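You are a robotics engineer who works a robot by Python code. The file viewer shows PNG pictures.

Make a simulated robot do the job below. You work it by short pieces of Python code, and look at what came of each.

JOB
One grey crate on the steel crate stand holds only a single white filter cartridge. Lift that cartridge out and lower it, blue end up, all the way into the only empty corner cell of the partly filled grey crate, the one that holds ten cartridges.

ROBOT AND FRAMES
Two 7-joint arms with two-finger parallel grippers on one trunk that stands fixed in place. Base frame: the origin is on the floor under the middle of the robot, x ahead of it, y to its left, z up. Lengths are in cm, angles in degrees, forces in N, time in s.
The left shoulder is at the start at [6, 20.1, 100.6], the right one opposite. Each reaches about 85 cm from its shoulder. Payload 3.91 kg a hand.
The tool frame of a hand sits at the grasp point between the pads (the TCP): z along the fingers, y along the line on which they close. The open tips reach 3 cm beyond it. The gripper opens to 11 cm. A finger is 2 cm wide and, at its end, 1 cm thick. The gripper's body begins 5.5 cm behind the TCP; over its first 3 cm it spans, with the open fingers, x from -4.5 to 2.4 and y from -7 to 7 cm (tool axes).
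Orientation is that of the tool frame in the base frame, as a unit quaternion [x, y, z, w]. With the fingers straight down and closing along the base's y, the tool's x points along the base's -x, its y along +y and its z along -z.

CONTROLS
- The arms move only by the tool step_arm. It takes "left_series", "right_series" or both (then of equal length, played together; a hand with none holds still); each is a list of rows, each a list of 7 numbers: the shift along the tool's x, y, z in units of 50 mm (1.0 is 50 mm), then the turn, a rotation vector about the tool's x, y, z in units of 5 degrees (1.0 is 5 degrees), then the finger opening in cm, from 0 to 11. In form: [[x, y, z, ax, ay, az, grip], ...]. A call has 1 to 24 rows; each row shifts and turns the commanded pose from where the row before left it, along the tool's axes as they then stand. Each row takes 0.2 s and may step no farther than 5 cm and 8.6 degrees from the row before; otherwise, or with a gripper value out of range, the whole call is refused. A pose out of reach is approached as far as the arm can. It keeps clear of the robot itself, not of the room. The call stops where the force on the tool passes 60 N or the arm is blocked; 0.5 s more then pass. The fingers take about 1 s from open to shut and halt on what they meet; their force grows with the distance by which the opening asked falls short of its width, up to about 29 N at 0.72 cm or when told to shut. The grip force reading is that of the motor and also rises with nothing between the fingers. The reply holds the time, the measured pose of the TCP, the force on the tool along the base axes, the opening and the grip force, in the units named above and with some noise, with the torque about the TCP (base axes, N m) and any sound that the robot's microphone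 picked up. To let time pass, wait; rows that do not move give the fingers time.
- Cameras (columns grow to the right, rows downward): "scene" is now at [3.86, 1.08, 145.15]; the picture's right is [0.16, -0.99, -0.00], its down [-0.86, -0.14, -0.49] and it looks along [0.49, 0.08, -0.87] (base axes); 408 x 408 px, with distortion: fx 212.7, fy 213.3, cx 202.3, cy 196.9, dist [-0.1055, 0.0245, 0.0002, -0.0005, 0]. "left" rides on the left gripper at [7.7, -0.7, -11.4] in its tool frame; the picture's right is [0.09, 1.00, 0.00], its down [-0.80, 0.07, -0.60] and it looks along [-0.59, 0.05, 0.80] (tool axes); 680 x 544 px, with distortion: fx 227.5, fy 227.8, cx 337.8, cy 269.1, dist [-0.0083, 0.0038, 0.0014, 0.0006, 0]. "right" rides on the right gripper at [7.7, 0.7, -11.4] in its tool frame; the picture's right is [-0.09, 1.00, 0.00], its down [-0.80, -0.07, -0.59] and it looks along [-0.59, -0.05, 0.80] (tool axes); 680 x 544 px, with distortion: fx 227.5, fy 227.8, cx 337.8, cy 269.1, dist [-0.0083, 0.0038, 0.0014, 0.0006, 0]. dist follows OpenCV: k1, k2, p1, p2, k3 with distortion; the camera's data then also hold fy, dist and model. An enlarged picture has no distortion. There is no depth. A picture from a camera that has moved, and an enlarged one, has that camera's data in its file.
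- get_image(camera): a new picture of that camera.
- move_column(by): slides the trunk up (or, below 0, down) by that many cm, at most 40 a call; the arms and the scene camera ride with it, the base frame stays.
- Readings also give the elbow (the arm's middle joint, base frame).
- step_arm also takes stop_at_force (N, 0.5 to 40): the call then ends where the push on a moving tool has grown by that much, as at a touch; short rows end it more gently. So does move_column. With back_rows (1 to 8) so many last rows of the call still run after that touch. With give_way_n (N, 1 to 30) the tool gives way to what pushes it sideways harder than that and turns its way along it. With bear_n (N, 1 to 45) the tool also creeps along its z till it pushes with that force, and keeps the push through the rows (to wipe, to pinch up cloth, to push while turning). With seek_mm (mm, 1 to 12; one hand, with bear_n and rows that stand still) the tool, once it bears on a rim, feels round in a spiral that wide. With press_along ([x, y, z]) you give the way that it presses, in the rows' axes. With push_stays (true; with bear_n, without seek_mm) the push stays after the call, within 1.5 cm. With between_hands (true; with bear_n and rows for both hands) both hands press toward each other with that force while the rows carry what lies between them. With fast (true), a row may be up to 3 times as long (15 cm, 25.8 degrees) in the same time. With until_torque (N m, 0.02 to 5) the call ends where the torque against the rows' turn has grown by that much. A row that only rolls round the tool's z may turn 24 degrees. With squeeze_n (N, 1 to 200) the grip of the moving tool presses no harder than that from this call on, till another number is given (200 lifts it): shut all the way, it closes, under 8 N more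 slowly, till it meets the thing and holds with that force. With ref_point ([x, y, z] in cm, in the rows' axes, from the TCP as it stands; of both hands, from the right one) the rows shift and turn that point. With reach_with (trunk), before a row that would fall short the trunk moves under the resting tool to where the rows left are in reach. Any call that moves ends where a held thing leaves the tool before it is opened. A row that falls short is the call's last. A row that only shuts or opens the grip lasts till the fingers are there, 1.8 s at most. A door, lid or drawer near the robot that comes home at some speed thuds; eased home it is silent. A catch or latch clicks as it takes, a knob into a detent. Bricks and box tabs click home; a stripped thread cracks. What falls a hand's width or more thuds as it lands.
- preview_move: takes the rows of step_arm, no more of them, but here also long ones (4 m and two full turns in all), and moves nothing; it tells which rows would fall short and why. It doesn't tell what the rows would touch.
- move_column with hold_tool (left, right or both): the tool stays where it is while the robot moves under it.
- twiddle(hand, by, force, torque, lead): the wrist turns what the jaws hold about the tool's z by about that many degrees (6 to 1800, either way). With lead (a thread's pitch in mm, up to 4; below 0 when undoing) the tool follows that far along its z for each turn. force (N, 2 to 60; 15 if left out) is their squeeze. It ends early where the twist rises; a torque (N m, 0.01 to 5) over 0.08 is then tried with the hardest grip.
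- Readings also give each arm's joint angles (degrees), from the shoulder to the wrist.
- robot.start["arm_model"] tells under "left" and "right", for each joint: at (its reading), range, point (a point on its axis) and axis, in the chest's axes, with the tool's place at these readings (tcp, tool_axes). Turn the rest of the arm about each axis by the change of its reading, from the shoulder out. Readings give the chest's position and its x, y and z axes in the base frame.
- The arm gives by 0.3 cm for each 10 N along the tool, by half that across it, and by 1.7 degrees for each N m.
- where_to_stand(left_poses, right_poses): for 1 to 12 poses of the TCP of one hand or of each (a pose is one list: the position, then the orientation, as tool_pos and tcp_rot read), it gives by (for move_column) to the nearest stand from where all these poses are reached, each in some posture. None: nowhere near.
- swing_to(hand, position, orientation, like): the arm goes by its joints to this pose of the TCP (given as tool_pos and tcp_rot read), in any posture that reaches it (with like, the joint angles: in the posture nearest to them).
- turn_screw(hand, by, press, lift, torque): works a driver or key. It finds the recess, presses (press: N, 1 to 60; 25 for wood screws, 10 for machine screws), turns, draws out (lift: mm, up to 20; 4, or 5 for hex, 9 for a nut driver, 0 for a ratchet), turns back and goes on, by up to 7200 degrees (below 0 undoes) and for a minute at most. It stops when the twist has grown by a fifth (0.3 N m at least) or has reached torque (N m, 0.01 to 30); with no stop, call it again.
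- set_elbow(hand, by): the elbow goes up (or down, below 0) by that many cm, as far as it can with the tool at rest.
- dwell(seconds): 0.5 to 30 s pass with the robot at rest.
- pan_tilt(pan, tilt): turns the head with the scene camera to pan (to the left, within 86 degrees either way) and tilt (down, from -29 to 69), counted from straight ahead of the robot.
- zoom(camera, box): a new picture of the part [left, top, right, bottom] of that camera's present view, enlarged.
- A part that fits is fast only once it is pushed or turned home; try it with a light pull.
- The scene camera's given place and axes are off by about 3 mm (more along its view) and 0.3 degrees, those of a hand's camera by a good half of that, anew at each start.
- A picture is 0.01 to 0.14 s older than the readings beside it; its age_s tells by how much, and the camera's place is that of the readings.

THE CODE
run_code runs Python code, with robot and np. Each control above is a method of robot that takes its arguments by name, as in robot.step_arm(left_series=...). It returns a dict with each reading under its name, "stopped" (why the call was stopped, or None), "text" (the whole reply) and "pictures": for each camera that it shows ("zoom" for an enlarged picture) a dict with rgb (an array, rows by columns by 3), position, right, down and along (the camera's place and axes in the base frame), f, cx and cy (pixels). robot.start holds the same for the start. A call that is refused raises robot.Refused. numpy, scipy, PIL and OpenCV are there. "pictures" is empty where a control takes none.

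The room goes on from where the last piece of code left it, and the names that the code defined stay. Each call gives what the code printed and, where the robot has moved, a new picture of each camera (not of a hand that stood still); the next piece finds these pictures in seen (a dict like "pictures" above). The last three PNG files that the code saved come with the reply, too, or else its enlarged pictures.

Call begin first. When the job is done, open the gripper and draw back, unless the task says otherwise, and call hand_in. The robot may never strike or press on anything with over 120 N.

Request:
begin()

```text
The code runs in /workdir/runs/start0.
t: 0.0
left_tool_pos: [51.14, 20.06, 97.5]
left_tcp_rot: [0.0, 1.0, 0.0, -0.002]
left_contact_force: [-0.4, -0.4, 0.3]
left_torque: [0.02, 0.0, -0.01]
left_opening: 10.99
left_gripper_force: 0.0
left_joint angles: [-8.1, 30.0, -0.5, 84.5, -21.0, 69.6, 15.8]
left_elbow: [22.78, 27.73, 128.95]
right_tool_pos: [49.45, -14.13, 98.89]
right_tcp_rot: [0.0, 1.0, 0.0, -0.001]
right_contact_force: [0.0, 0.5, 0.1]
right_torque: [0.02, -0.01, -0.01]
right_opening: 10.99
right_gripper_force: 0.1
right_joint angles: [-15.7, 29.7, -0.2, 86.3, -20.4, 70.7, 23.5]
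right_elbow: [22.18, -26.05, 129.71]
trunk travel left (down, up): [-45.0, 14.0]
chest position: [0.22, 0.09, 100.67]
chest axes: [[1.0, 0.0004, -0.0021], [-0.0004, 1.0, -0.0001], [0.0021, 0.0001, 1.0]]
head pan, tilt: [9.2, 60.3]
at 0 s; pictures: scene, right, left
```

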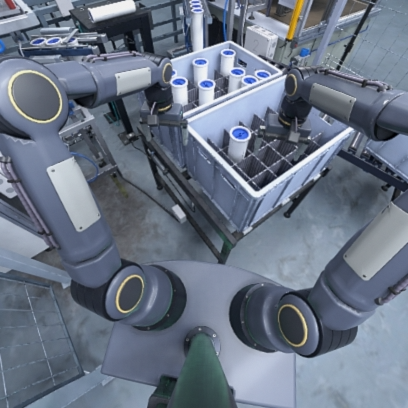

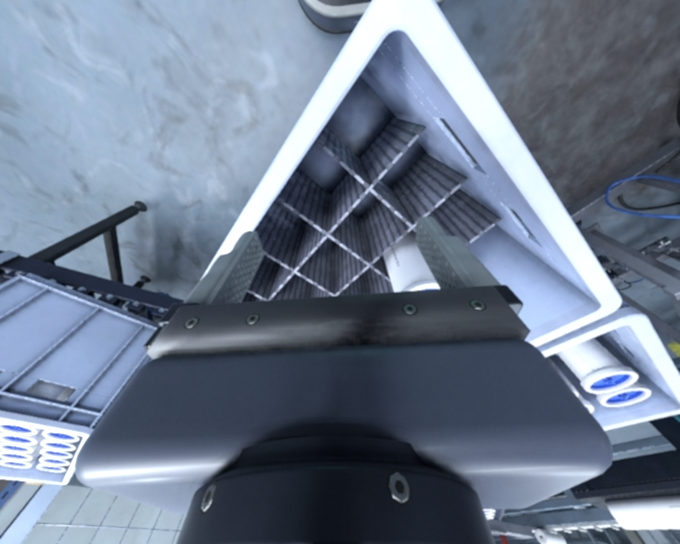

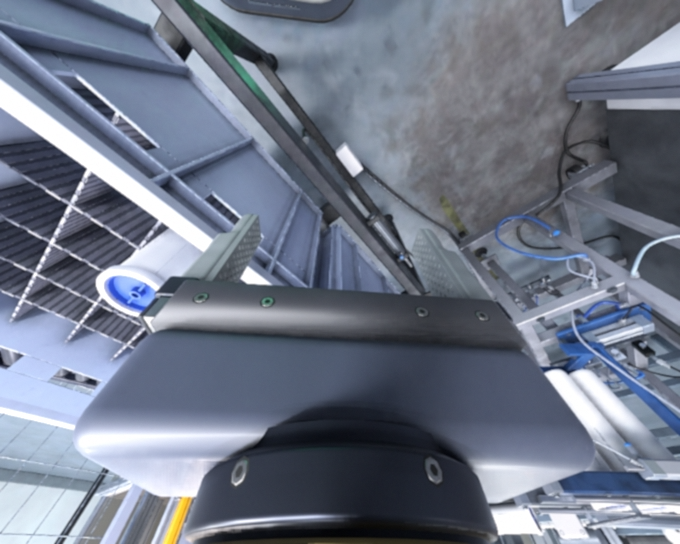

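```python
import numpy as np, cv2
from PIL import Image
print(robot.start.keys())
for k,v in robot.start['pictures'].items():
    print(k,{a:(b if a!='rgb' else b.shape) for a,b in v.items()})
print(robot.start['arm_model'])
r=robot.zoom(camera='scene',box=[130,20,370,260])
print({a:(b if a!='rgb' else b.shape) for a,b in r['pictures']['zoom'].items()})
r2=robot.zoom(camera='scene',box=[155,30,295,170])
```

```text
dict_keys(['stopped', 'text', 't', 'left_tool_pos', 'left_tcp_rot', 'left_contact_force', 'left_torque', 'left_opening', 'left_gripper_force', 'left_joint angles', 'left_elbow', 'right_tool_pos', 'right_tcp_rot', 'right_contact_force', 'right_torque', 'right_opening', 'right_gripper_force', 'right_joint angles', 'right_elbow', 'trunk travel left (down, up)', 'chest position', 'chest axes', 'head pan, tilt', 'pictures', 'arm_model'])
scene {'position': array([  3.86,   1.08, 145.15]), 'right': array([ 1.596e-01, -9.872e-01, -2.000e-04]), 'down': array([-0.8582, -0.1387, -0.4942]), 'along': array([ 0.4879,  0.0791, -0.8693]), 'f': 212.7, 'cx': 202.3, 'cy': 196.9, 'fy': 213.3, 'dist': array([-0.1055,  0.0245,  0.0002, -0.0005,  0.    ]), 'model': 'radial', 'age_s': 0.038, 'rgb': (408, 408, 3)}
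right {'position': array([ 41.76, -13.41, 110.29]), 'right': array([ 8.690e-02,  9.962e-01, -3.000e-04]), 'down': array([ 0.8018, -0.0698,  0.5936]), 'along': array([ 0.5912, -0.0518, -0.8048]), 'f': 227.5, 'cx': 337.8, 'cy': 269.1, 'fy': 227.8, 'dist': array([-0.0083,  0.0038,  0.0014,  0.0006,  0.    ]), 'model': 'radial', 'age_s': 0.054, 'rgb': (544, 680, 3)}
left {'position': array([ 43.54,  19.39, 108.92]), 'right': array([-8.880e-02,  9.961e-01, -3.000e-04]), 'down': array([0.8019, 0.0716, 0.5931]), 'along': array([ 0.5907,  0.0524, -0.8052]), 'f': 227.5, 'cx': 337.8, 'cy': 269.1, 'fy': 227.8, 'dist': array([-0.0083,  0.0038,  0.0014,  0.0006,  0.    ]), 'model': 'radial', 'age_s': 0.031, 'rgb': (544, 680, 3)}
{'left': {'at': [-8.14, 29.95, -0.5, 84.46, -20.99, 69.63, 15.78], 'range': [[-129.0, 129.0], [-84.0, 118.0], [-147.0, 147.0], [2.0, 152.0], [-164.0, 164.0], [-115.0, 115.0], [-172.0, 172.0]], 'point': [[5.82, 14.61, -15.08], [5.79, 20.13, 0.04], [10.78, 22.47, 8.55], [22.43, 27.92, 28.4], [31.45, 25.38, 24.96], [50.61, 19.97, 17.64], [50.64, 19.98, 10.64]], 'axis': [[-0.002, 0.3428, 0.9394], [0.1424, 0.9299, -0.339], [-0.4924, -0.2306, -0.8393], [0.1348, 0.9324, -0.3353], [-0.9034, 0.2547, 0.3451], [0.2717, 0.9624, 0.001], [-0.0033, -0.0001, 1.0]], 'slides': [False, False, False, False, False, False, False], 'tcp': [50.68, 19.98, -2.86], 'tool_axes': [[-1.0, -0.0003, -0.0033], [-0.0003, 1.0, 0.0001], [0.0033, 0.0001, -1.0]]}, 'right': {'at': [-15.75, 29.73, -0.19, 86.26, -20.38, 70.72, 23.47], 'range': [[-129.0, 129.0], [-84.0, 118.0], [-147.0, 147.0], [2.0, 152.0], [-164.0, 164.0], [-115.0, 115.0], [-172.0, 172.0]], 'point': [[5.82, -14.63, -15.09], [5.79, -20.15, 0.03], [10.61, -21.89, 8.78], [21.86, -25.95, 29.2], [30.51, -22.19, 25.93], [48.9, -14.2, 18.99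], [48.92, -14.2, 11.99]], 'axis': [[0.002, 0.343, -0.9393], [-0.2721, 0.9041, 0.3296], [0.4755, -0.1714, 0.8629], [-0.2693, 0.9054, 0.3283], [0.8667, 0.3765, -0.3273], [-0.3987, 0.9171, -0.0009], [0.0031, 0.0004, -1.0]], 'slides': [False, False, False, False, False, False, False], 'tcp': [48.96, -14.19, -1.51], 'tool_axes': [[-1.0, -0.0004, -0.0031], [-0.0004, 1.0, 0.0004], [0.0031, 0.0004, -1.0]]}}
{'position': array([  3.86,   1.08, 145.15]), 'right': array([ 1.596e-01, -9.872e-01, -2.000e-04]), 'down': array([-0.8582, -0.1387, -0.4942]), 'along': array([ 0.4879,  0.0791, -0.8693]), 'f': 325.4, 'cx': 119.7, 'cy': 303.6, 'age_s': 0.038, 'rgb': (408, 408, 3)}
at 0 s; pictures: 002_zoom.png, 003_zoom.png
```

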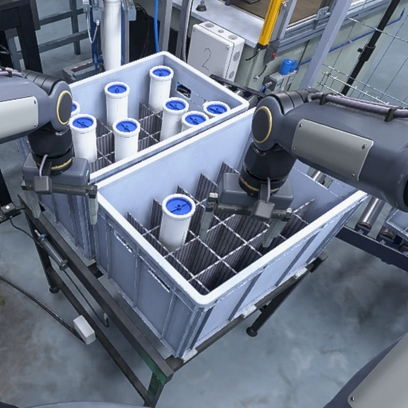

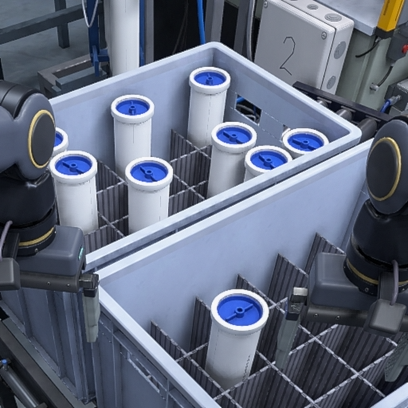

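```python
from scipy.spatial.transform import Rotation as R
def ray(p,u,v):
    K=np.array([[p['f'],0,p['cx']],[0,p.get('fy',p['f']),p['cy']],[0,0,1]],float)
    d=np.array(p.get('dist',np.zeros(5)),float)
    xy=cv2.undistortPointsIter(np.array([[[u,v]]],float),K,d,None,None,(cv2.TERM_CRITERIA_COUNT|cv2.TERM_CRITERIA_EPS,100,1e-9))[0,0]
    w=xy[0]*np.array(p['right'])+xy[1]*np.array(p['down'])+np.array(p['along'])
    return np.array(p['position'],float),w/np.linalg.norm(w)
def onz(p,u,v,z):
    o,w=ray(p,u,v); return o+w*(z-o[2])/w[2]
def proj(p,X):
    X=np.atleast_2d(np.array(X,float))-np.array(p['position'])
    c=np.stack([X@p['right'],X@p['down'],X@p['along']],1)
    K=np.array([[p['f'],0,p['cx']],[0,p.get('fy',p['f']),p['cy']],[0,0,1]],float)
    d=np.array(p.get('dist',np.zeros(5)),float)
    return cv2.projectPoints(c,np.zeros(3),np.zeros(3),K,d)[0][:,0]
def tri(obs):
    A=np.zeros((3,3));b=np.zeros(3);rs=[]
    for p,u,v in obs:
        o,w=ray(p,u,v);M=np.eye(3)-np.outer(w,w);A+=M;b+=M@o;rs.append((o,M))
    X=np.linalg.solve(A,b)
    return X,[float(np.linalg.norm(M@(X-o))) for o,M in rs]
S0=robot.start['pictures']; Z0=r['pictures']['zoom']; Z1=r2['pictures']['zoom']
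print(tri([(Z1,240,310),(S0['left'],130,290)]))
print(tri([(Z0,204,302),(S0['right'],398,5)]))
print(tri([(Z1,72,283),(S0['right'],620,303)]))
m=robot.move_column(by=13)
print(m['text'])
m=robot.pan_tilt(pan=10,tilt=50)
```

```text
(array([63.610951  , -3.45059876, 89.11873232]), [0.2981989931528748, 0.2981989931528764])
(array([37.4497169 , -9.77082707, 90.7369578 ]), [0.22004809095446345, 0.22004809095445868])
(array([65.18179197, 20.36258136, 89.59080793]), [0.08499345861995095, 0.08499345861996689])
t: 2.2
left_tool_pos: [51.11, 20.09, 110.28]
left_tcp_rot: [-0.001, 1.0, 0.0, -0.002]
left_contact_force: [-0.5, 0.1, -0.3]
left_torque: [-0.02, 0.04, -0.02]
left_opening: 10.99
left_gripper_force: 0.0
left_joint angles: [-8.3, 30.0, -0.8, 84.5, -20.8, 69.6, 15.7]
left_elbow: [22.63, 27.77, 142.25]
right_tool_pos: [49.48, -14.26, 111.72]
right_tcp_rot: [0.0, 1.0, 0.0, -0.001]
right_contact_force: [0.0, 1.0, -0.5]
right_torque: [0.0, 0.03, -0.01]
right_opening: 10.99
right_gripper_force: 0.0
right_joint angles: [-15.7, 29.8, -0.3, 86.2, -20.3, 70.7, 23.3]
right_elbow: [22.55, -25.84, 142.31]
trunk travel left (down, up): [-58.0, 1.0]
chest position: [0.24, -0.07, 113.61]
chest axes: [[1.0, 0.0, -0.0022], [0.0, 1.0, -0.0001], [0.0022, 0.0001, 1.0]]
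head pan, tilt: [9.2, 60.3]
at 3 s; pictures: scene, right, left
```

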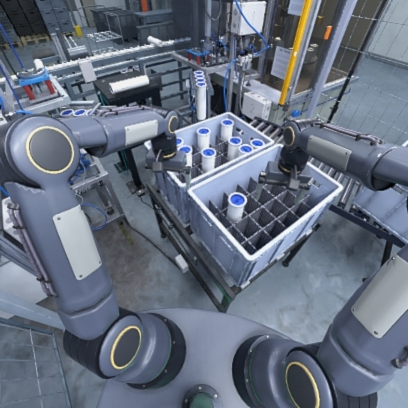

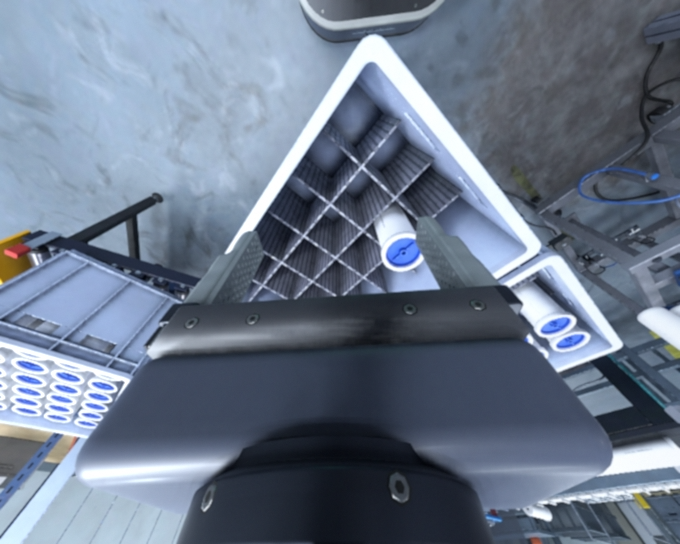

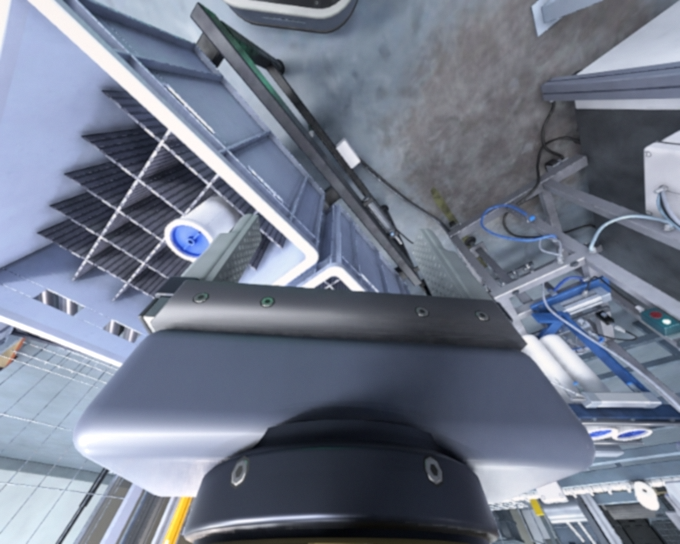

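```python
S1=dict(seen)
print(tri([(Z1,240,310),(S0['left'],130,290),(S1['left'],188,241),(S1['right'],402,253)]))
for uv in [(215,45),(358,132),(80,262),(210,46)]:
    print(uv,onz(Z1,*uv,90))
for uv in [(132,107),(209,79),(234,135),(269,159),(305,141),(149,173),(73,166),(52,140)]:
    print('cart',uv,onz(Z1,*uv,89))
for uv in [(98,188),(203,302),(365,190)]:
    print(uv,onz(Z0,*uv,90))
z=robot.zoom(camera='scene',box=[140,100,290,250]); Z2=z['pictures']['zoom']
```

```text
(array([64.09886728, -3.72599611, 88.78979461]), [0.3066889849367881, 0.43181393059461975, 0.01717891582976922, 0.2695199658970999])
(215, 45) [135.86721805   6.73325152  90.        ]
(358, 132) [109.10012448 -20.52203876  90.        ]
(80, 262) [69.02727273 20.00093338 90.        ]
(210, 46) [135.30133245   7.68015817  90.        ]
cart (132, 107) [112.66547145  19.69219238  89.        ]
cart (209, 79) [124.76793049   6.73701024  89.        ]
cart (234, 135) [106.6020836    0.56288343  89.        ]
cart (269, 159) [100.39663685  -5.81917439  89.        ]
cart (305, 141) [106.72894908 -11.74524677  89.        ]
cart (149, 173) [93.27538507 13.60903854 89.        ]
cart (73, 166) [93.17685927 26.44890115 89.        ]
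cart (52, 140) [100.02983647  31.69109264  89.        ]
(98, 188) [66.03906317 16.51929283 90.        ]
(203, 302) [37.76577833 -9.92135289 90.        ]
(365, 190) [ 75.69907793 -47.71948847  90.        ]
at 3 s; pictures: 007_zoom.png
```

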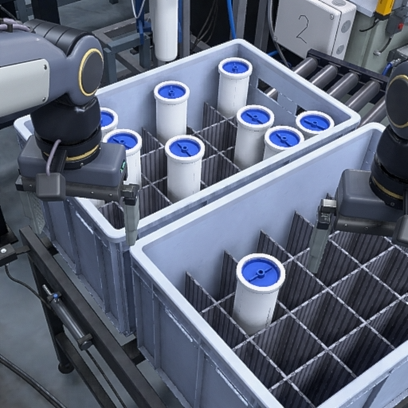

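```python
state={'m':m}
def upd(m):
    state['m']=m; return m
def pose(h):
    m=state['m']; return np.array(m[h+'_tool_pos'],float),R.from_quat(m[h+'_tcp_rot'])
RD=R.from_quat([0,1,0,0])
def ori(tilt=0,yaw=0,roll=0):
    # fingers lean forward (towards azimuth yaw) by tilt; roll about tool z
    return R.from_euler('z',yaw,degrees=True)*R.from_euler('y',-tilt,degrees=True)*RD*R.from_euler('z',roll,degrees=True)
def rows_to(p0,r0,p1,r1,grip,ds=2.5,da=5,n=None):
    p0=np.array(p0,float);p1=np.array(p1,float)
    rv=(r0.inv()*r1).as_rotvec()
    if n is None: n=int(max(1,np.ceil(np.linalg.norm(p1-p0)/ds),np.ceil(np.degrees(np.linalg.norm(rv))/da)))
    rows=[]
    for i in range(n):
        ri=r0*R.from_rotvec(rv*i/n)
        d=ri.inv().apply((p1-p0)/n)
        rows.append([*(d/5),*(np.degrees(rv)/n/5),grip])
    return [[float(a) for a in r_] for r_ in rows]
def brief(m,h):
    p=np.array(m[h+'_tool_pos']);r_=R.from_quat(m[h+'_tcp_rot'])
    print('t',m['t'],h,'pos',p,'z',np.round(r_.apply([0,0,1]),3),'y',np.round(r_.apply([0,1,0]),3),'F',m[h+'_contact_force'],'T',m[h+'_torque'],'open',m[h+'_opening'],'gf',m[h+'_gripper_force'],'q',m[h+'_joint angles'],'stopped',m['stopped'])
def go(h,p1,r1=None,grip=11,ds=2.5,da=5,**kw):
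    p0,r0=pose(h)
    if r1 is None: r1=r0
    rows=rows_to(p0,r0,p1,r1,grip,ds,da)
    for i in range(0,len(rows),24):
        m=upd(robot.step_arm(**{h+'_series':rows[i:i+24]},**kw))
        if m['stopped']: break
    brief(m,h); return m
def prev(h,p1,r1,grip=11):
    p0,r0=pose(h)
    rows=rows_to(p0,r0,p1,r1,grip,n=12)
    x=robot.preview_move(**{h+'_series':rows}); print(x['text']); return x
print(m.keys())
print(ori(25).apply([0,0,1]))
prev('left',[72,22,115],ori(25))
```

```text
dict_keys(['stopped', 'text', 't', 'left_tool_pos', 'left_tcp_rot', 'left_contact_force', 'left_torque', 'left_opening', 'left_gripper_force', 'left_joint angles', 'left_elbow', 'right_tool_pos', 'right_tcp_rot', 'right_contact_force', 'right_torque', 'right_opening', 'right_gripper_force', 'right_joint angles', 'right_elbow', 'trunk travel left (down, up)', 'chest position', 'chest axes', 'head pan, tilt', 'pictures'])
[ 0.42261826  0.         -0.90630779]
every row is in reach
at 3 s; pictures: scene
```

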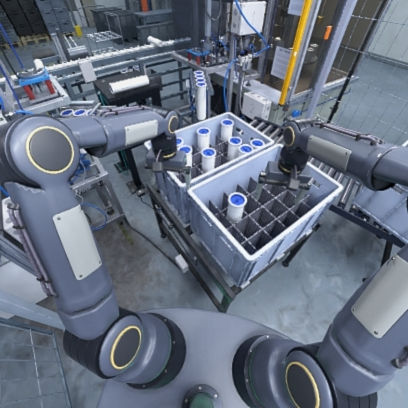

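```python
prev('left',[84,22,116],ori(40))
m=go('left',[83,22,116],ori(40))
```

```text
left hand would fall short: row 11, 12 (row 11: joint 4 at its end (1 is at the shoulder); short by 0.7 cm and 1.0 degrees; no clear posture reaches the last pose from here; it does with the tool turned by [0.0, -30.0, 0.0] degrees about the base axes; with reach_with the robot looks for a place from which the rows are in reach)
t 6.4 left pos [ 81.15  21.82 115.84] z [ 0.613 -0.001 -0.79 ] y [-0.001  1.    -0.003] F [0.2, -0.3, 0.3] T [-0.03, -0.03, 0.04] open 10.99 gf 0.1 q [-4.3, 72.8, 1.7, 1.9, -21.4, 68.0, -1.4] stopped None
at 6 s; pictures: scene, left
```

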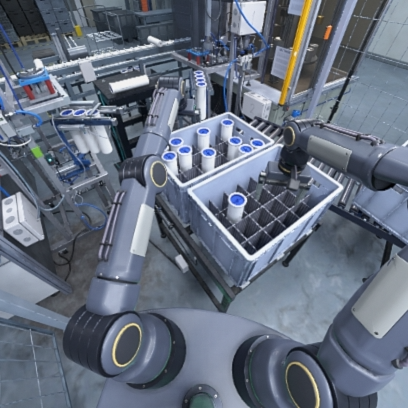

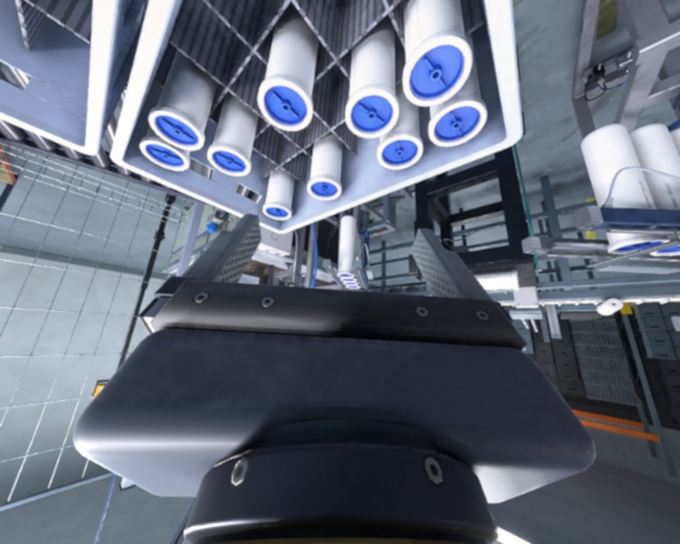

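```python
S2=dict(seen)
for uv in [(177,128),(163,153),(230,160),(285,105),(277,210),(324,188),(372,113),(400,151),(437,72),(457,122)]:
    print(uv,np.round(onz(S2['left'],*uv,88.8),1))
prev('left',[72,21,108],ori(12))
m=go('left',[72,21,108],ori(12))
```

```text
(177, 128) [99.9 -5.4 88.8]
(163, 153) [106.2 -11.8  88.8]
(230, 160) [106.4   0.8  88.8]
(285, 105) [93.8 13.5 88.8]
(277, 210) [124.5   6.6  88.8]
(324, 188) [112.8  19.4  88.8]
(372, 113) [93.6 26.3 88.8]
(400, 151) [100.1  32.7  88.8]
(437, 72) [87.4 33.  88.8]
(457, 122) [93.6 39.2 88.8]
every row is in reach
t 8.7 left pos [ 71.72  21.05 108.09] z [ 0.207  0.    -0.978] y [0. 1. 0.] F [-0.4, -1.0, -0.1] T [-0.02, -0.01, -0.02] open 10.99 gf 0.0 q [-3.9, 62.9, 0.4, 29.0, -21.3, 77.7, 4.4] stopped None
at 9 s; pictures: scene, left
```

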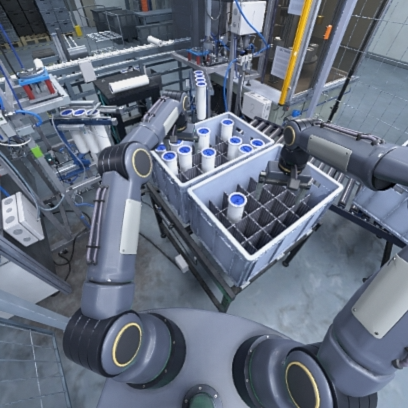

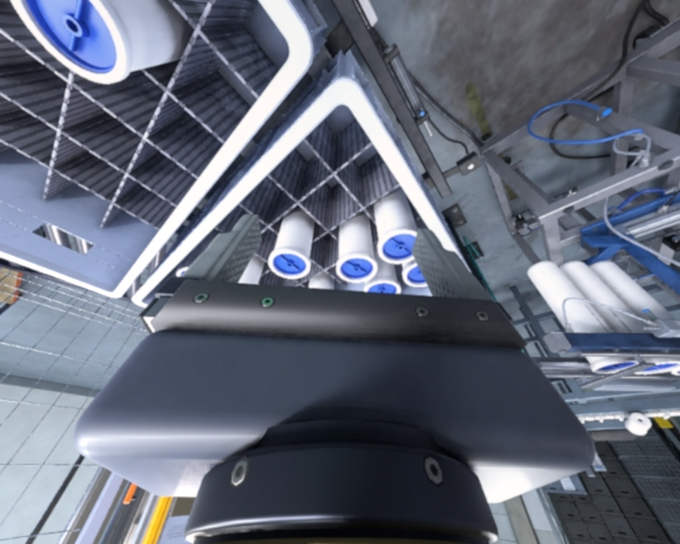

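```python
S3=dict(seen)
def save(p,name,scale=2,marks=None):
    im=cv2.resize(np.ascontiguousarray(p['rgb']),None,fx=scale,fy=scale,interpolation=cv2.INTER_CUBIC)
    if marks is not None:
        for pts,col in marks:
            uv=(proj(p,pts)+0.5)*scale-0.5
            if len(uv)==1: cv2.circle(im,tuple(np.round(uv[0]).astype(int)),3,col,-1)
            else: cv2.polylines(im,[np.round(uv*16).astype(np.int32)],False,col,1,cv2.LINE_AA,4)
    Image.fromarray(im).save(name)
A=robot.zoom(camera='left',box=[240,50,440,250])['pictures']['zoom']
print({a:(b if a!='rgb' else b.shape) for a,b in A.items()})
m=go('left',[72,29,104],ori(8))
B0=robot.get_image(camera='left')['pictures']['left']
uv=proj(B0,[76,20,82])[0];print(uv)
B=robot.zoom(camera='left',box=[int(uv[0]-110),int(uv[1]-110),int(uv[0]+110),int(uv[1]+110)])['pictures']['zoom']
save(A,'A.png',1.5);save(B,'B.png',1.5)
```

```text
{'position': array([ 61.77,  20.43, 117.64]), 'right': array([-0.0831,  0.9964, -0.0183]), 'down': array([0.6621, 0.0689, 0.7462]), 'along': array([ 0.7447,  0.0499, -0.6655]), 'f': 614.8, 'cx': 334.4, 'cy': 596.7, 'age_s': 0.046, 'rgb': (545, 680, 3)}
t 10.1 left pos [ 72.02  29.06 103.99] z [ 0.14  -0.002 -0.99 ] y [ 0.002  1.    -0.002] F [-1.5, 0.8, 0.3] T [0.04, 0.01, -0.03] open 10.99 gf 0.0 q [4.3, 70.0, 0.8, 16.6, -20.0, 83.6, -5.1] stopped None
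[273.14033996 170.61501709]
at 10 s; pictures: scene, left, A.png, B.png
```

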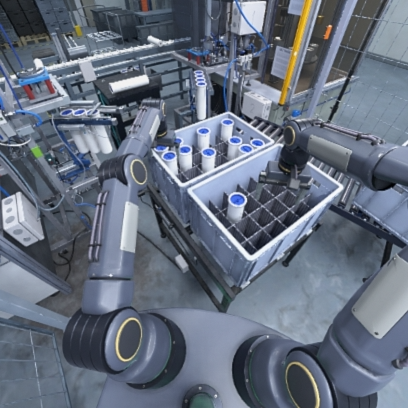

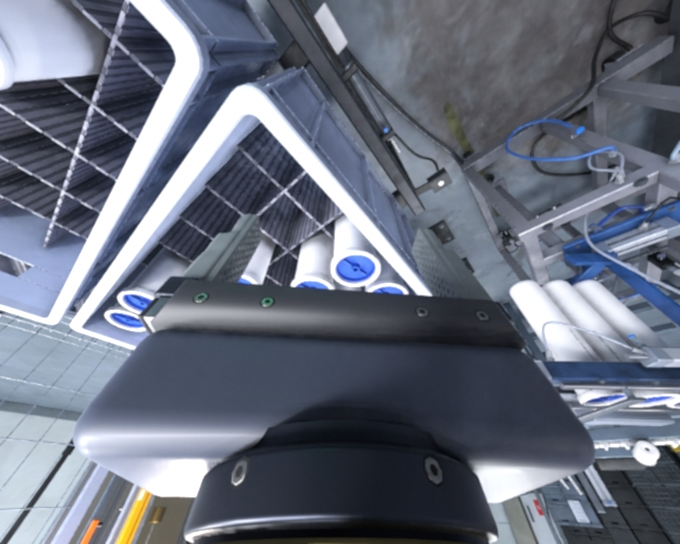

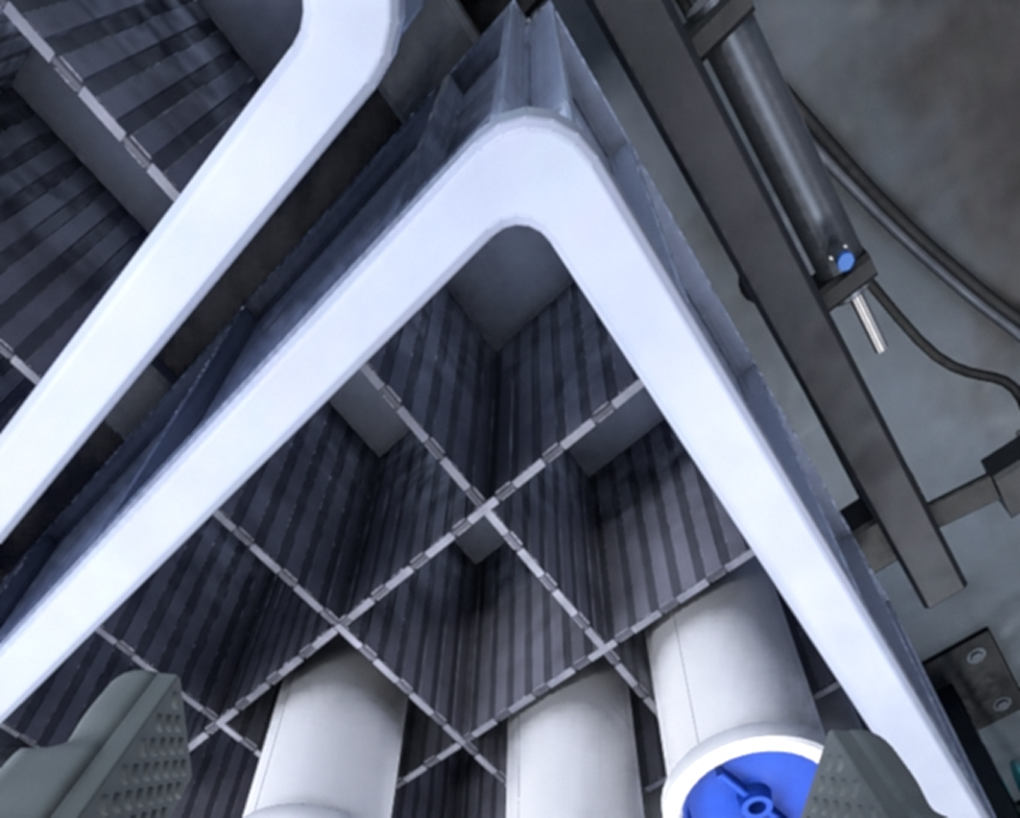

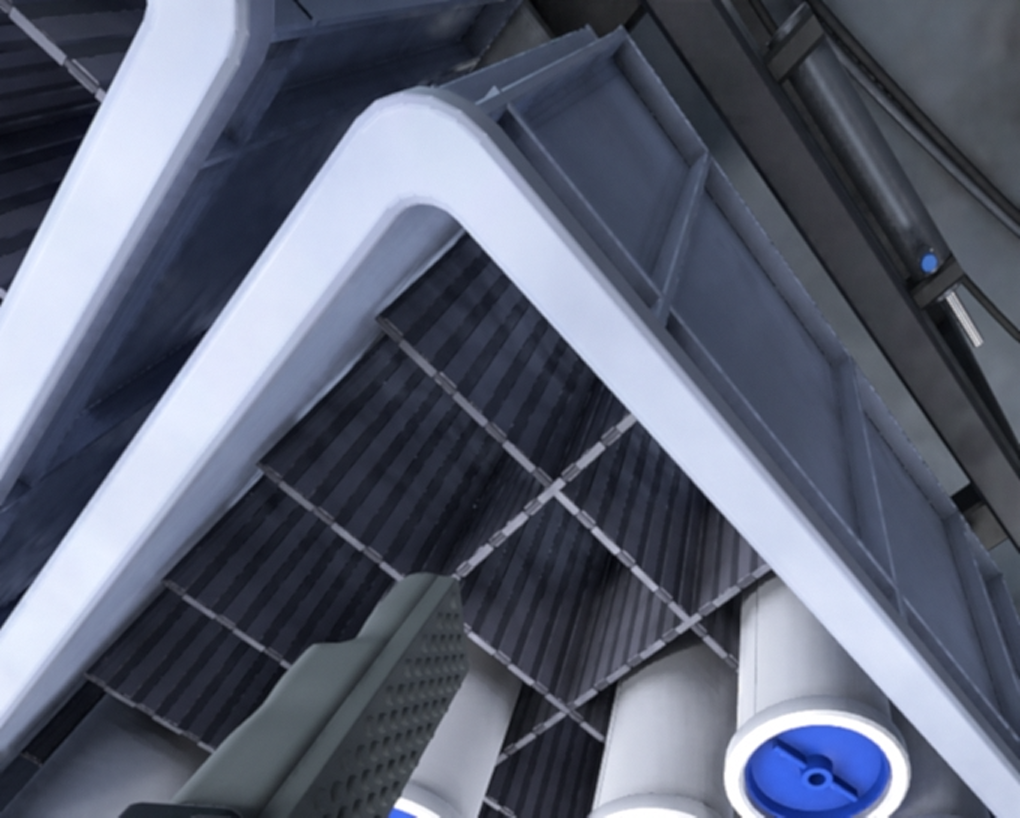

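```python
S4=dict(seen)
def s(u,v,k=1.5): return ((u+.5)/k-.5,(v+.5)/k-.5)
for n,a,b in [('x11',(487,507),(553,488)),('x12',(607,648),(690,622)),('x22',(466,742),(566,709)),('cart',(757,808),(816,777)),('rimin',(518,225),(420,204)),('rimout',(530,112),(408,90))]:
    X,e=tri([(A,*s(*a)),(B,*s(*b))]);print(n,np.round(X,2),np.round(e,2))
X,e=tri([(B,*s(816,777)),(S2['left'],437,72),(S3['left'],399,246)]);print(X,e)
for z in [56,58,60,62,64,66]:
    print(z,onz(A,*s(497,350),z))
```

```text
x11 [80.31 20.63 78.9 ] [0.06 0.06]
x12 [86.59 26.88 79.13] [0.06 0.06]
x22 [92.73 20.41 79.34] [0.01 0.01]
cart [87.52 32.9  88.64] [0.03 0.03]
rimin [67.58 20.81 91.09] [0.06 0.06]
rimout [65.54 20.88 90.87] [0.06 0.06]
[87.65657252 32.93035573 88.33309481] [0.08833884558118328, 0.2362411559567094, 0.2677990032715652]
56 [81.4676214  20.64828803 56.        ]
58 [80.82850325 20.64120536 58.        ]
60 [80.18938509 20.63412268 60.        ]
62 [79.55026694 20.62704001 62.        ]
64 [78.91114879 20.61995733 64.        ]
66 [78.27203064 20.61287466 66.        ]
at 10 s; pictures: none, as the robot has not moved
```

```python
# inner rim lines
for nm,P,pts in [('A',A,[(447,289),(362,368),(217,511),(98,629),(575,281),(641,380),(751,550),(840,686)]),('B',B,[(468,234),(636,418),(771,567),(900,708),(380,232),(260,388),(100,603)])]:
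    for uv in pts: print(nm,uv,np.round(onz(P,*s(*uv),91),2))
print('flange',np.linalg.norm(onz(B,*s(726,775),88.5)-onz(B,*s(910,778),88.5)))
F1=robot.zoom(camera='left',box=[150,190,290,320])['pictures']['zoom']
F2=robot.zoom(camera='left',box=[390,200,530,330])['pictures']['zoom']
F3=robot.zoom(camera='scene',box=[250,150,320,220])['pictures']['zoom']
save(F1,'F1.png',1.5);save(F2,'F2.png',1.5);save(F3,'F3.png',2)
```

```text
A (447, 289) [69.02 19.17 91.  ]
A (362, 368) [71.03 16.99 91.  ]
A (217, 511) [75.34 12.57 91.  ]
A (98, 629) [79.77  8.03 91.  ]
A (575, 281) [68.57 22.33 91.  ]
A (641, 380) [70.66 24.4  91.  ]
A (751, 550) [75.07 28.66 91.  ]
A (840, 686) [79.62 33.08 91.  ]
B (468, 234) [68.17 21.8  91.  ]
B (636, 418) [72.12 25.72 91.  ]
B (771, 567) [76.32 29.83 91.  ]
B (900, 708) [81.5  34.97 91.  ]
B (380, 232) [68.31 19.72 91.  ]
B (260, 388) [72.24 15.71 91.  ]
B (100, 603) [79.65  8.3  91.  ]
flange 7.842806306619332
at 10 s; pictures: F1.png, F2.png, F3.png
```

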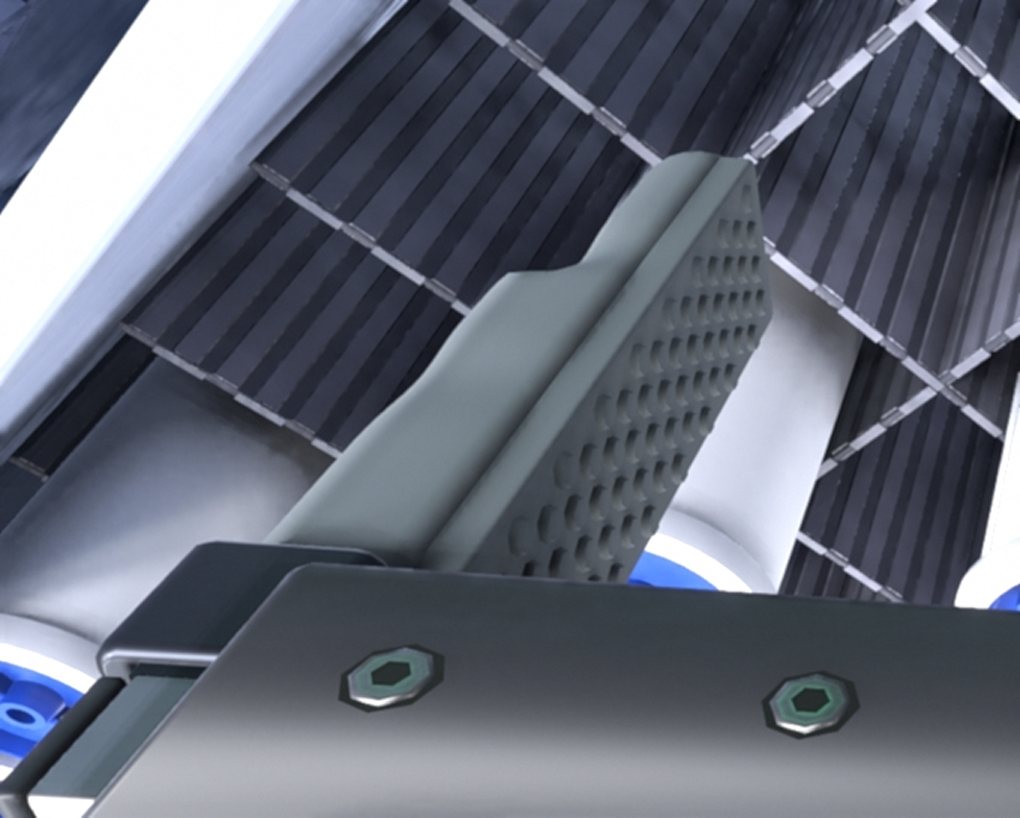

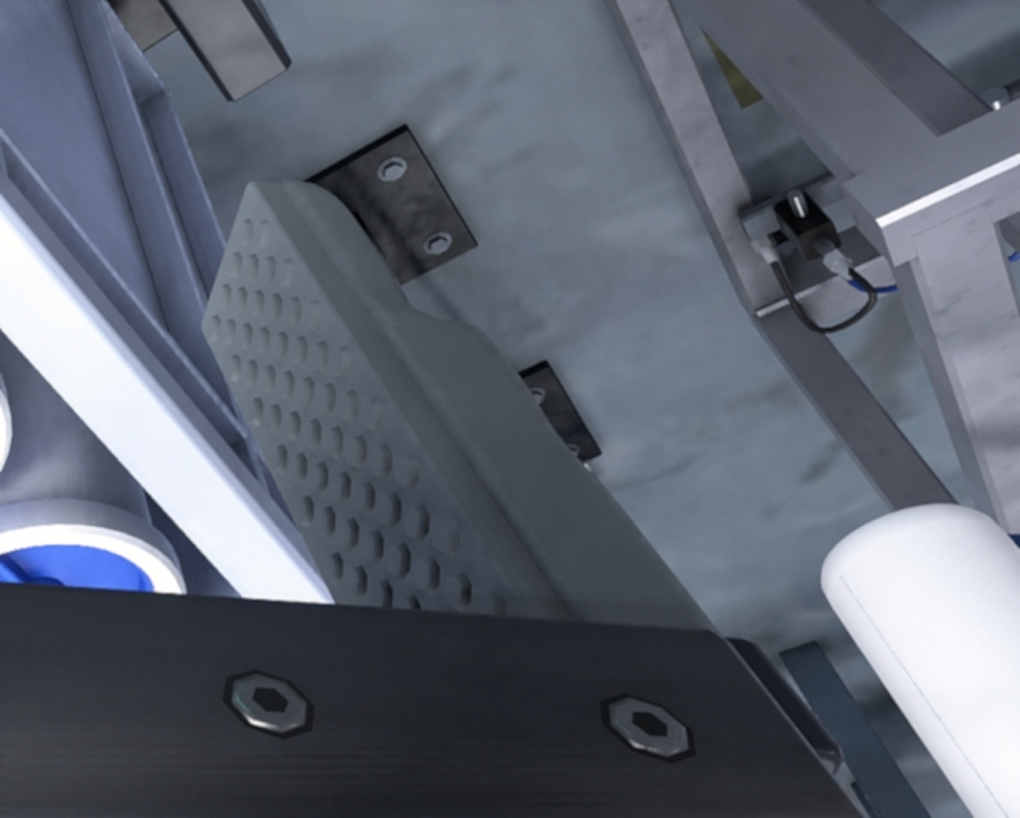

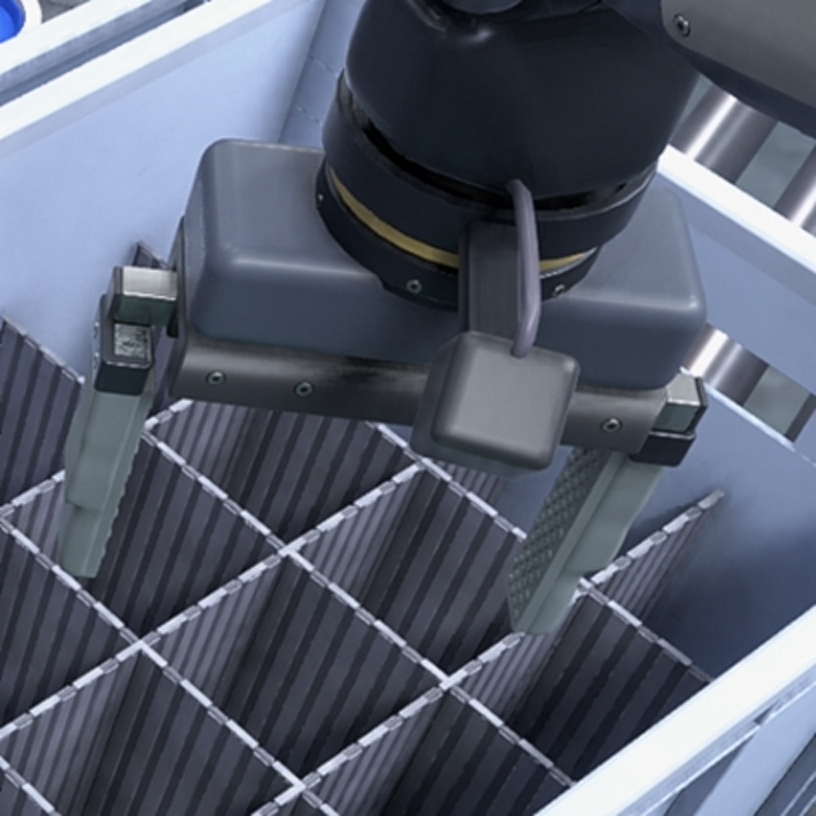

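```python
p,r_=pose('left')
def intool(P,u,v,x=1.0,ax=0):
    o,w=ray(P,u,v);o=r_.inv().apply(o-p);w=r_.inv().apply(w);return o+w*(x-o[ax])/w[ax]
for uv in [(752,160),(690,152),(652,168),(580,265),(505,274),(420,378),(268,541),(470,570)]:
    print(uv,np.round(intool(F1,*s(*uv)),2))
for uv in [(250,182),(310,182),(345,205),(410,305),(475,328),(600,485),(715,630),(520,615)]:
    print(uv,np.round(intool(F2,*s(*uv)),2))
print(intool(F1,*s(773,315),-5.5,1),intool(F1,*s(752,160),-5.5,1),intool(F2,*s(203,325),5.5,1),intool(F2,*s(250,182),5.5,1))
def circ(P):
    P=np.array(P)[:,:2];A_=np.c_[2*P,np.ones(len(P))];c=np.linalg.lstsq(A_,(P**2).sum(1),rcond=None)[0]
    rr=np.sqrt(c[2]+c[0]**2+c[1]**2);return c[:2],rr,np.round(np.linalg.norm(P-c[:2],axis=1)-rr,2)
print(circ([onz(B,*s(*uv),88.6) for uv in [(726,775),(910,778),(815,712),(760,728),(880,730),(735,805),(900,808)]]))
# right hand out of the way first (up/right), then left hand over the cartridge
prev('right',[40,-38,114],ori(0,-20))
prev('left',[62,0,106],ori(5,-22))
```

```text
(752, 160) [ 1.   -5.54  3.29]
(690, 152) [ 1.   -6.22  3.37]
(652, 168) [ 1.   -6.47  2.89]
(580, 265) [ 1.   -6.4   0.69]
(505, 274) [ 1.   -6.97  0.42]
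(420, 378) [ 1.   -6.9  -1.38]
(268, 541) [ 1.   -6.95 -3.53]
(470, 570) [ 1.   -5.51 -3.69]
(250, 182) [1.   5.6  3.23]
(310, 182) [1.   6.33 3.35]
(345, 205) [1.   6.55 2.84]
(410, 305) [1.   6.46 0.71]
(475, 328) [1.   6.97 0.36]
(600, 485) [ 1.    7.   -2.06]
(715, 630) [ 1.    7.02 -3.75]
(520, 615) [ 1.    5.56 -3.73]
[-0.86640381 -5.5         3.21731963] [ 1.05332669 -5.5         3.17560975] [-0.74929301  5.5         2.99444076] [1.1039182  5.5        3.00016729]
(array([87.85852467, 33.0285041 ]), np.float64(3.9175504944278754), array([ 0.03, -0.02,  0.04,  0.05, -0.1 , -0.07,  0.07]))
every row is in reach
every row is in reach
at 10 s; pictures: scene
```

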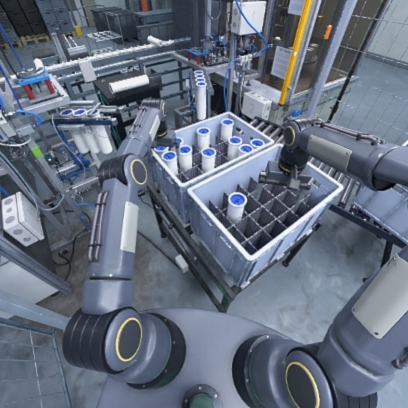

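```python
m=go('right',[45,-36,113],ori(0,0))
m=go('left',[66,20,108],ori(5,-5))
m=go('left',[64,3,106],ori(5,-20))
C0=robot.get_image(camera='left')['pictures']['left']
def zoom_at(cam,P,X,hw):
    uv=proj(P,X)[0];H,W=P['rgb'].shape[:2]
    u=int(np.clip(uv[0],hw,W-hw));v=int(np.clip(uv[1],hw,H-hw))
    return robot.zoom(camera=cam,box=[u-hw,v-hw,u+hw,v+hw])['pictures']['zoom']
C=zoom_at('left',C0,[64,-3.7,88.6],60)
m=go('left',[62,-7,102],ori(5,-22))
D0=robot.get_image(camera='left')['pictures']['left']
D=zoom_at('left',D0,[64,-3.7,88.6],65)
save(C,'C.png',1.5);save(D,'D.png',1.5)
```

```text
t 12.8 right pos [ 44.85 -35.97 113.08] z [-0.002  0.    -1.   ] y [0. 1. 0.] F [0.3, -0.1, 0.0] T [-0.01, 0.02, 0.02] open 10.99 gf 0.1 q [5.8, 16.0, -7.4, 89.1, -18.5, 71.4, -7.5] stopped None
t 14.4 left pos [ 65.85  20.08 107.92] z [ 0.092 -0.006 -0.996] y [0.082 0.997 0.002] F [0.1, -0.5, -0.1] T [-0.01, -0.03, -0.04] open 10.99 gf 0.1 q [-5.0, 53.6, 0.3, 47.2, -20.9, 76.2, 3.9] stopped None
t 17.0 left pos [ 64.08   2.95 106.02] z [ 0.08  -0.03  -0.996] y [ 0.345  0.939 -0.001] F [-0.1, -0.4, -0.4] T [-0.01, -0.02, 0.0] open 10.99 gf 0.0 q [-17.7, 61.9, 5.0, 45.4, -24.0, 75.9, 5.7] stopped None
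t 18.5 left pos [ 61.8   -7.03 102.06] z [ 0.084 -0.029 -0.996] y [0.375 0.927 0.005] F [0.6, -0.8, -0.3] T [-0.03, 0.0, -0.02] open 10.99 gf 0.0 q [-25.7, 70.5, 4.8, 41.9, -24.0, 73.4, 12.7] stopped None
at 18 s; pictures: scene, right, left, C.png, D.png
```

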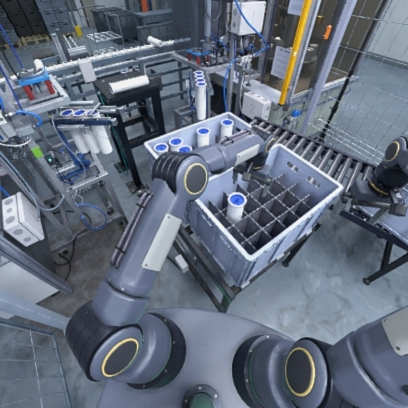

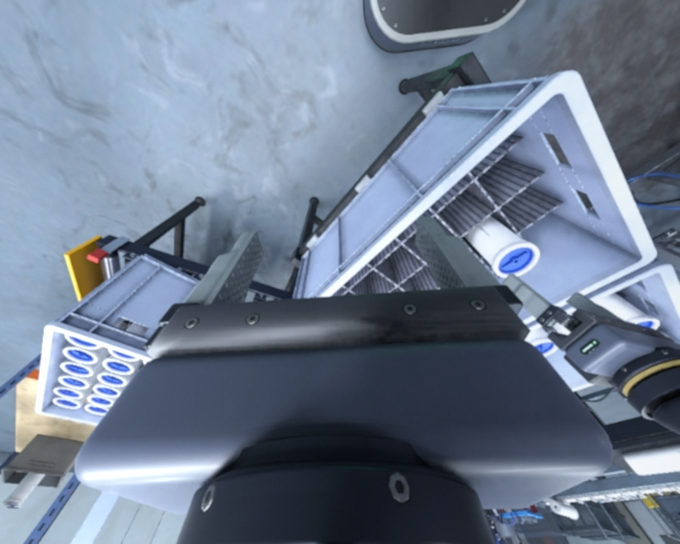

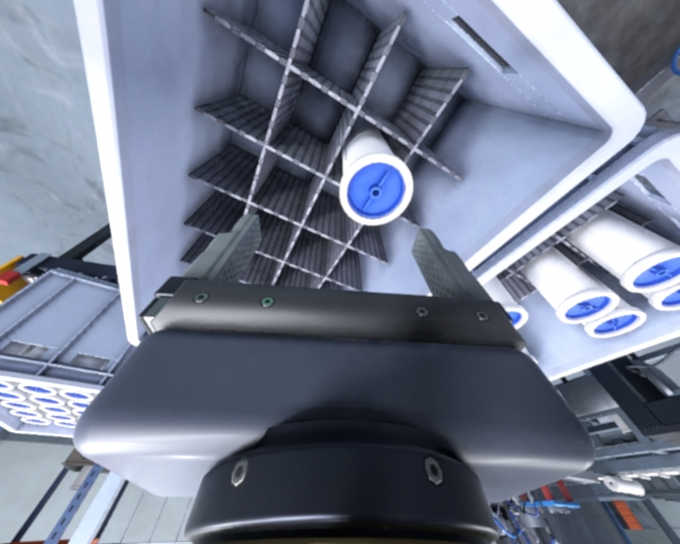

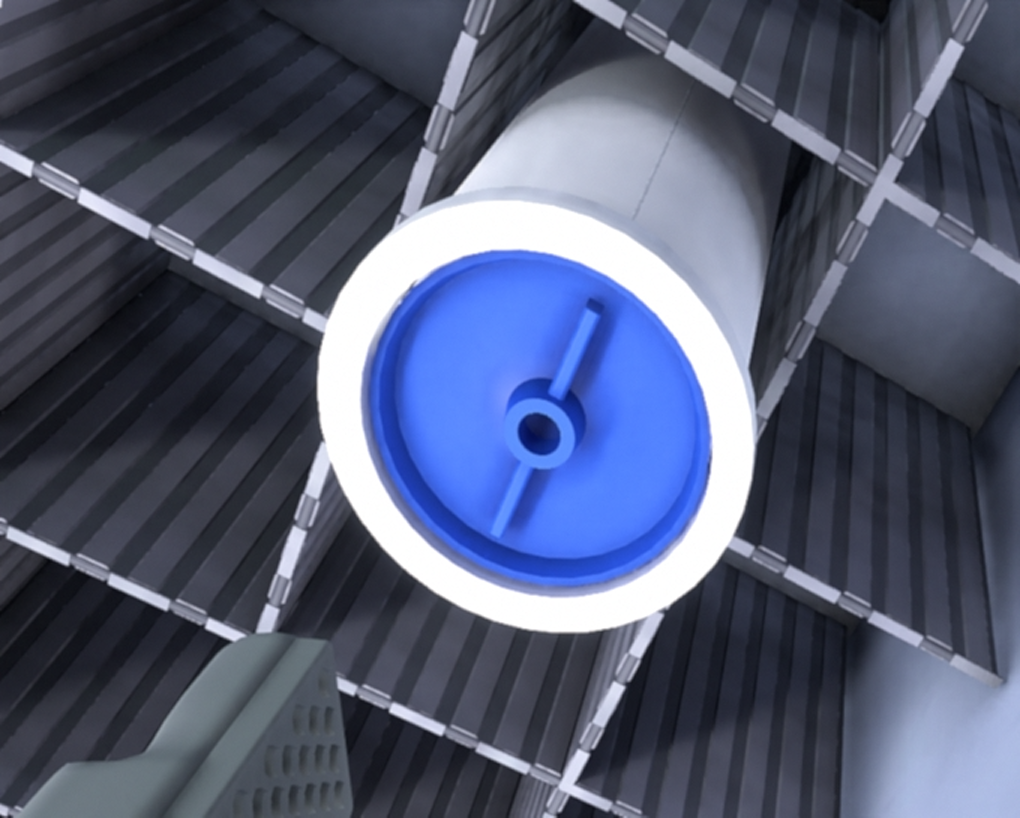

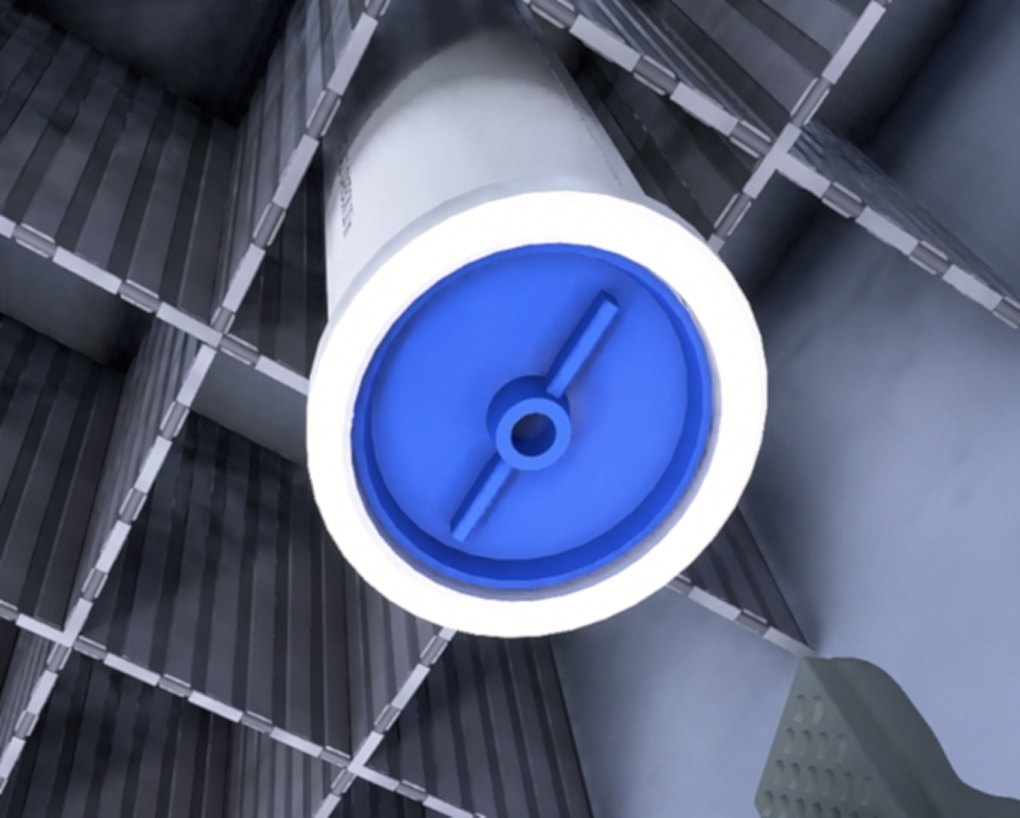

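```python
S5=dict(seen)
print('boss',tri([(C,*s(540,433)),(D,*s(533,434))]))
print('cross',tri([(C,*s(565,785)),(D,*s(352,768))]),tri([(C,*s(884,183)),(D,*s(779,157))]))
def top_outline(P):
    g=P['rgb'].astype(int); mk=((g.min(2)>243)).astype(np.uint8)
    mk=cv2.morphologyEx(mk,cv2.MORPH_OPEN,np.ones((5,5)))
    cs,_=cv2.findContours(mk,cv2.RETR_EXTERNAL,cv2.CHAIN_APPROX_NONE);c=max(cs,key=cv2.contourArea)[:,0]
    return c[::15].astype(float)
oc,od=top_outline(C),top_outline(D)
for z in [88,88.4,88.8,89.2]:
    a=circ([onz(C,*uv,z) for uv in oc]);b=circ([onz(D,*uv,z) for uv in od])
    print(z,np.round(a[0],2),round(a[1],2),a[2].std().round(3),np.round(b[0],2),round(b[1],2),b[2].std().round(3))
def P7(p,r): return [*map(float,p),*map(float,r.as_quat())]
for th in [11,13,15]:
    print(th,robot.where_to_stand(left_poses=[P7([74.7,20.9,88.9],ori(th))])['text'])
    print(th,robot.where_to_stand(left_poses=[P7([73.2,20.9,108.5],ori(th+2))])['text'])
    print(th,robot.where_to_stand(left_poses=[P7([64,-3.7,88.9],ori(th,-22)),P7([62,-3.,122],ori(th+4,-22))])['text'])
```

```text
boss (array([64.46916064, -3.42271178, 88.67183408]), [0.0052543991317811215, 0.0052543991317723325])
cross (array([ 77.50781066, -10.05386847,  78.5062813 ]), [0.014992736041156732, 0.01499273604116586]) (array([64.34824216,  3.15108857, 78.83143772]), [0.042161013566830954, 0.042161013566825355])
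88 [64.7  -3.69] 4.02 0.012 [64.82 -3.41] 4.02 0.011
88.4 [64.58 -3.56] 3.97 0.012 [64.64 -3.42] 3.96 0.01
88.8 [64.45 -3.44] 3.91 0.011 [64.46 -3.43] 3.89 0.01
89.2 [64.33 -3.31] 3.86 0.011 [64.28 -3.45] 3.83 0.01
11 by: None
11 by: None
11 by: None
13 by: None
13 by: None
13 by: 0.0
15 by: None
15 by: None
15 by: 0.0
at 18 s; pictures: scene
```

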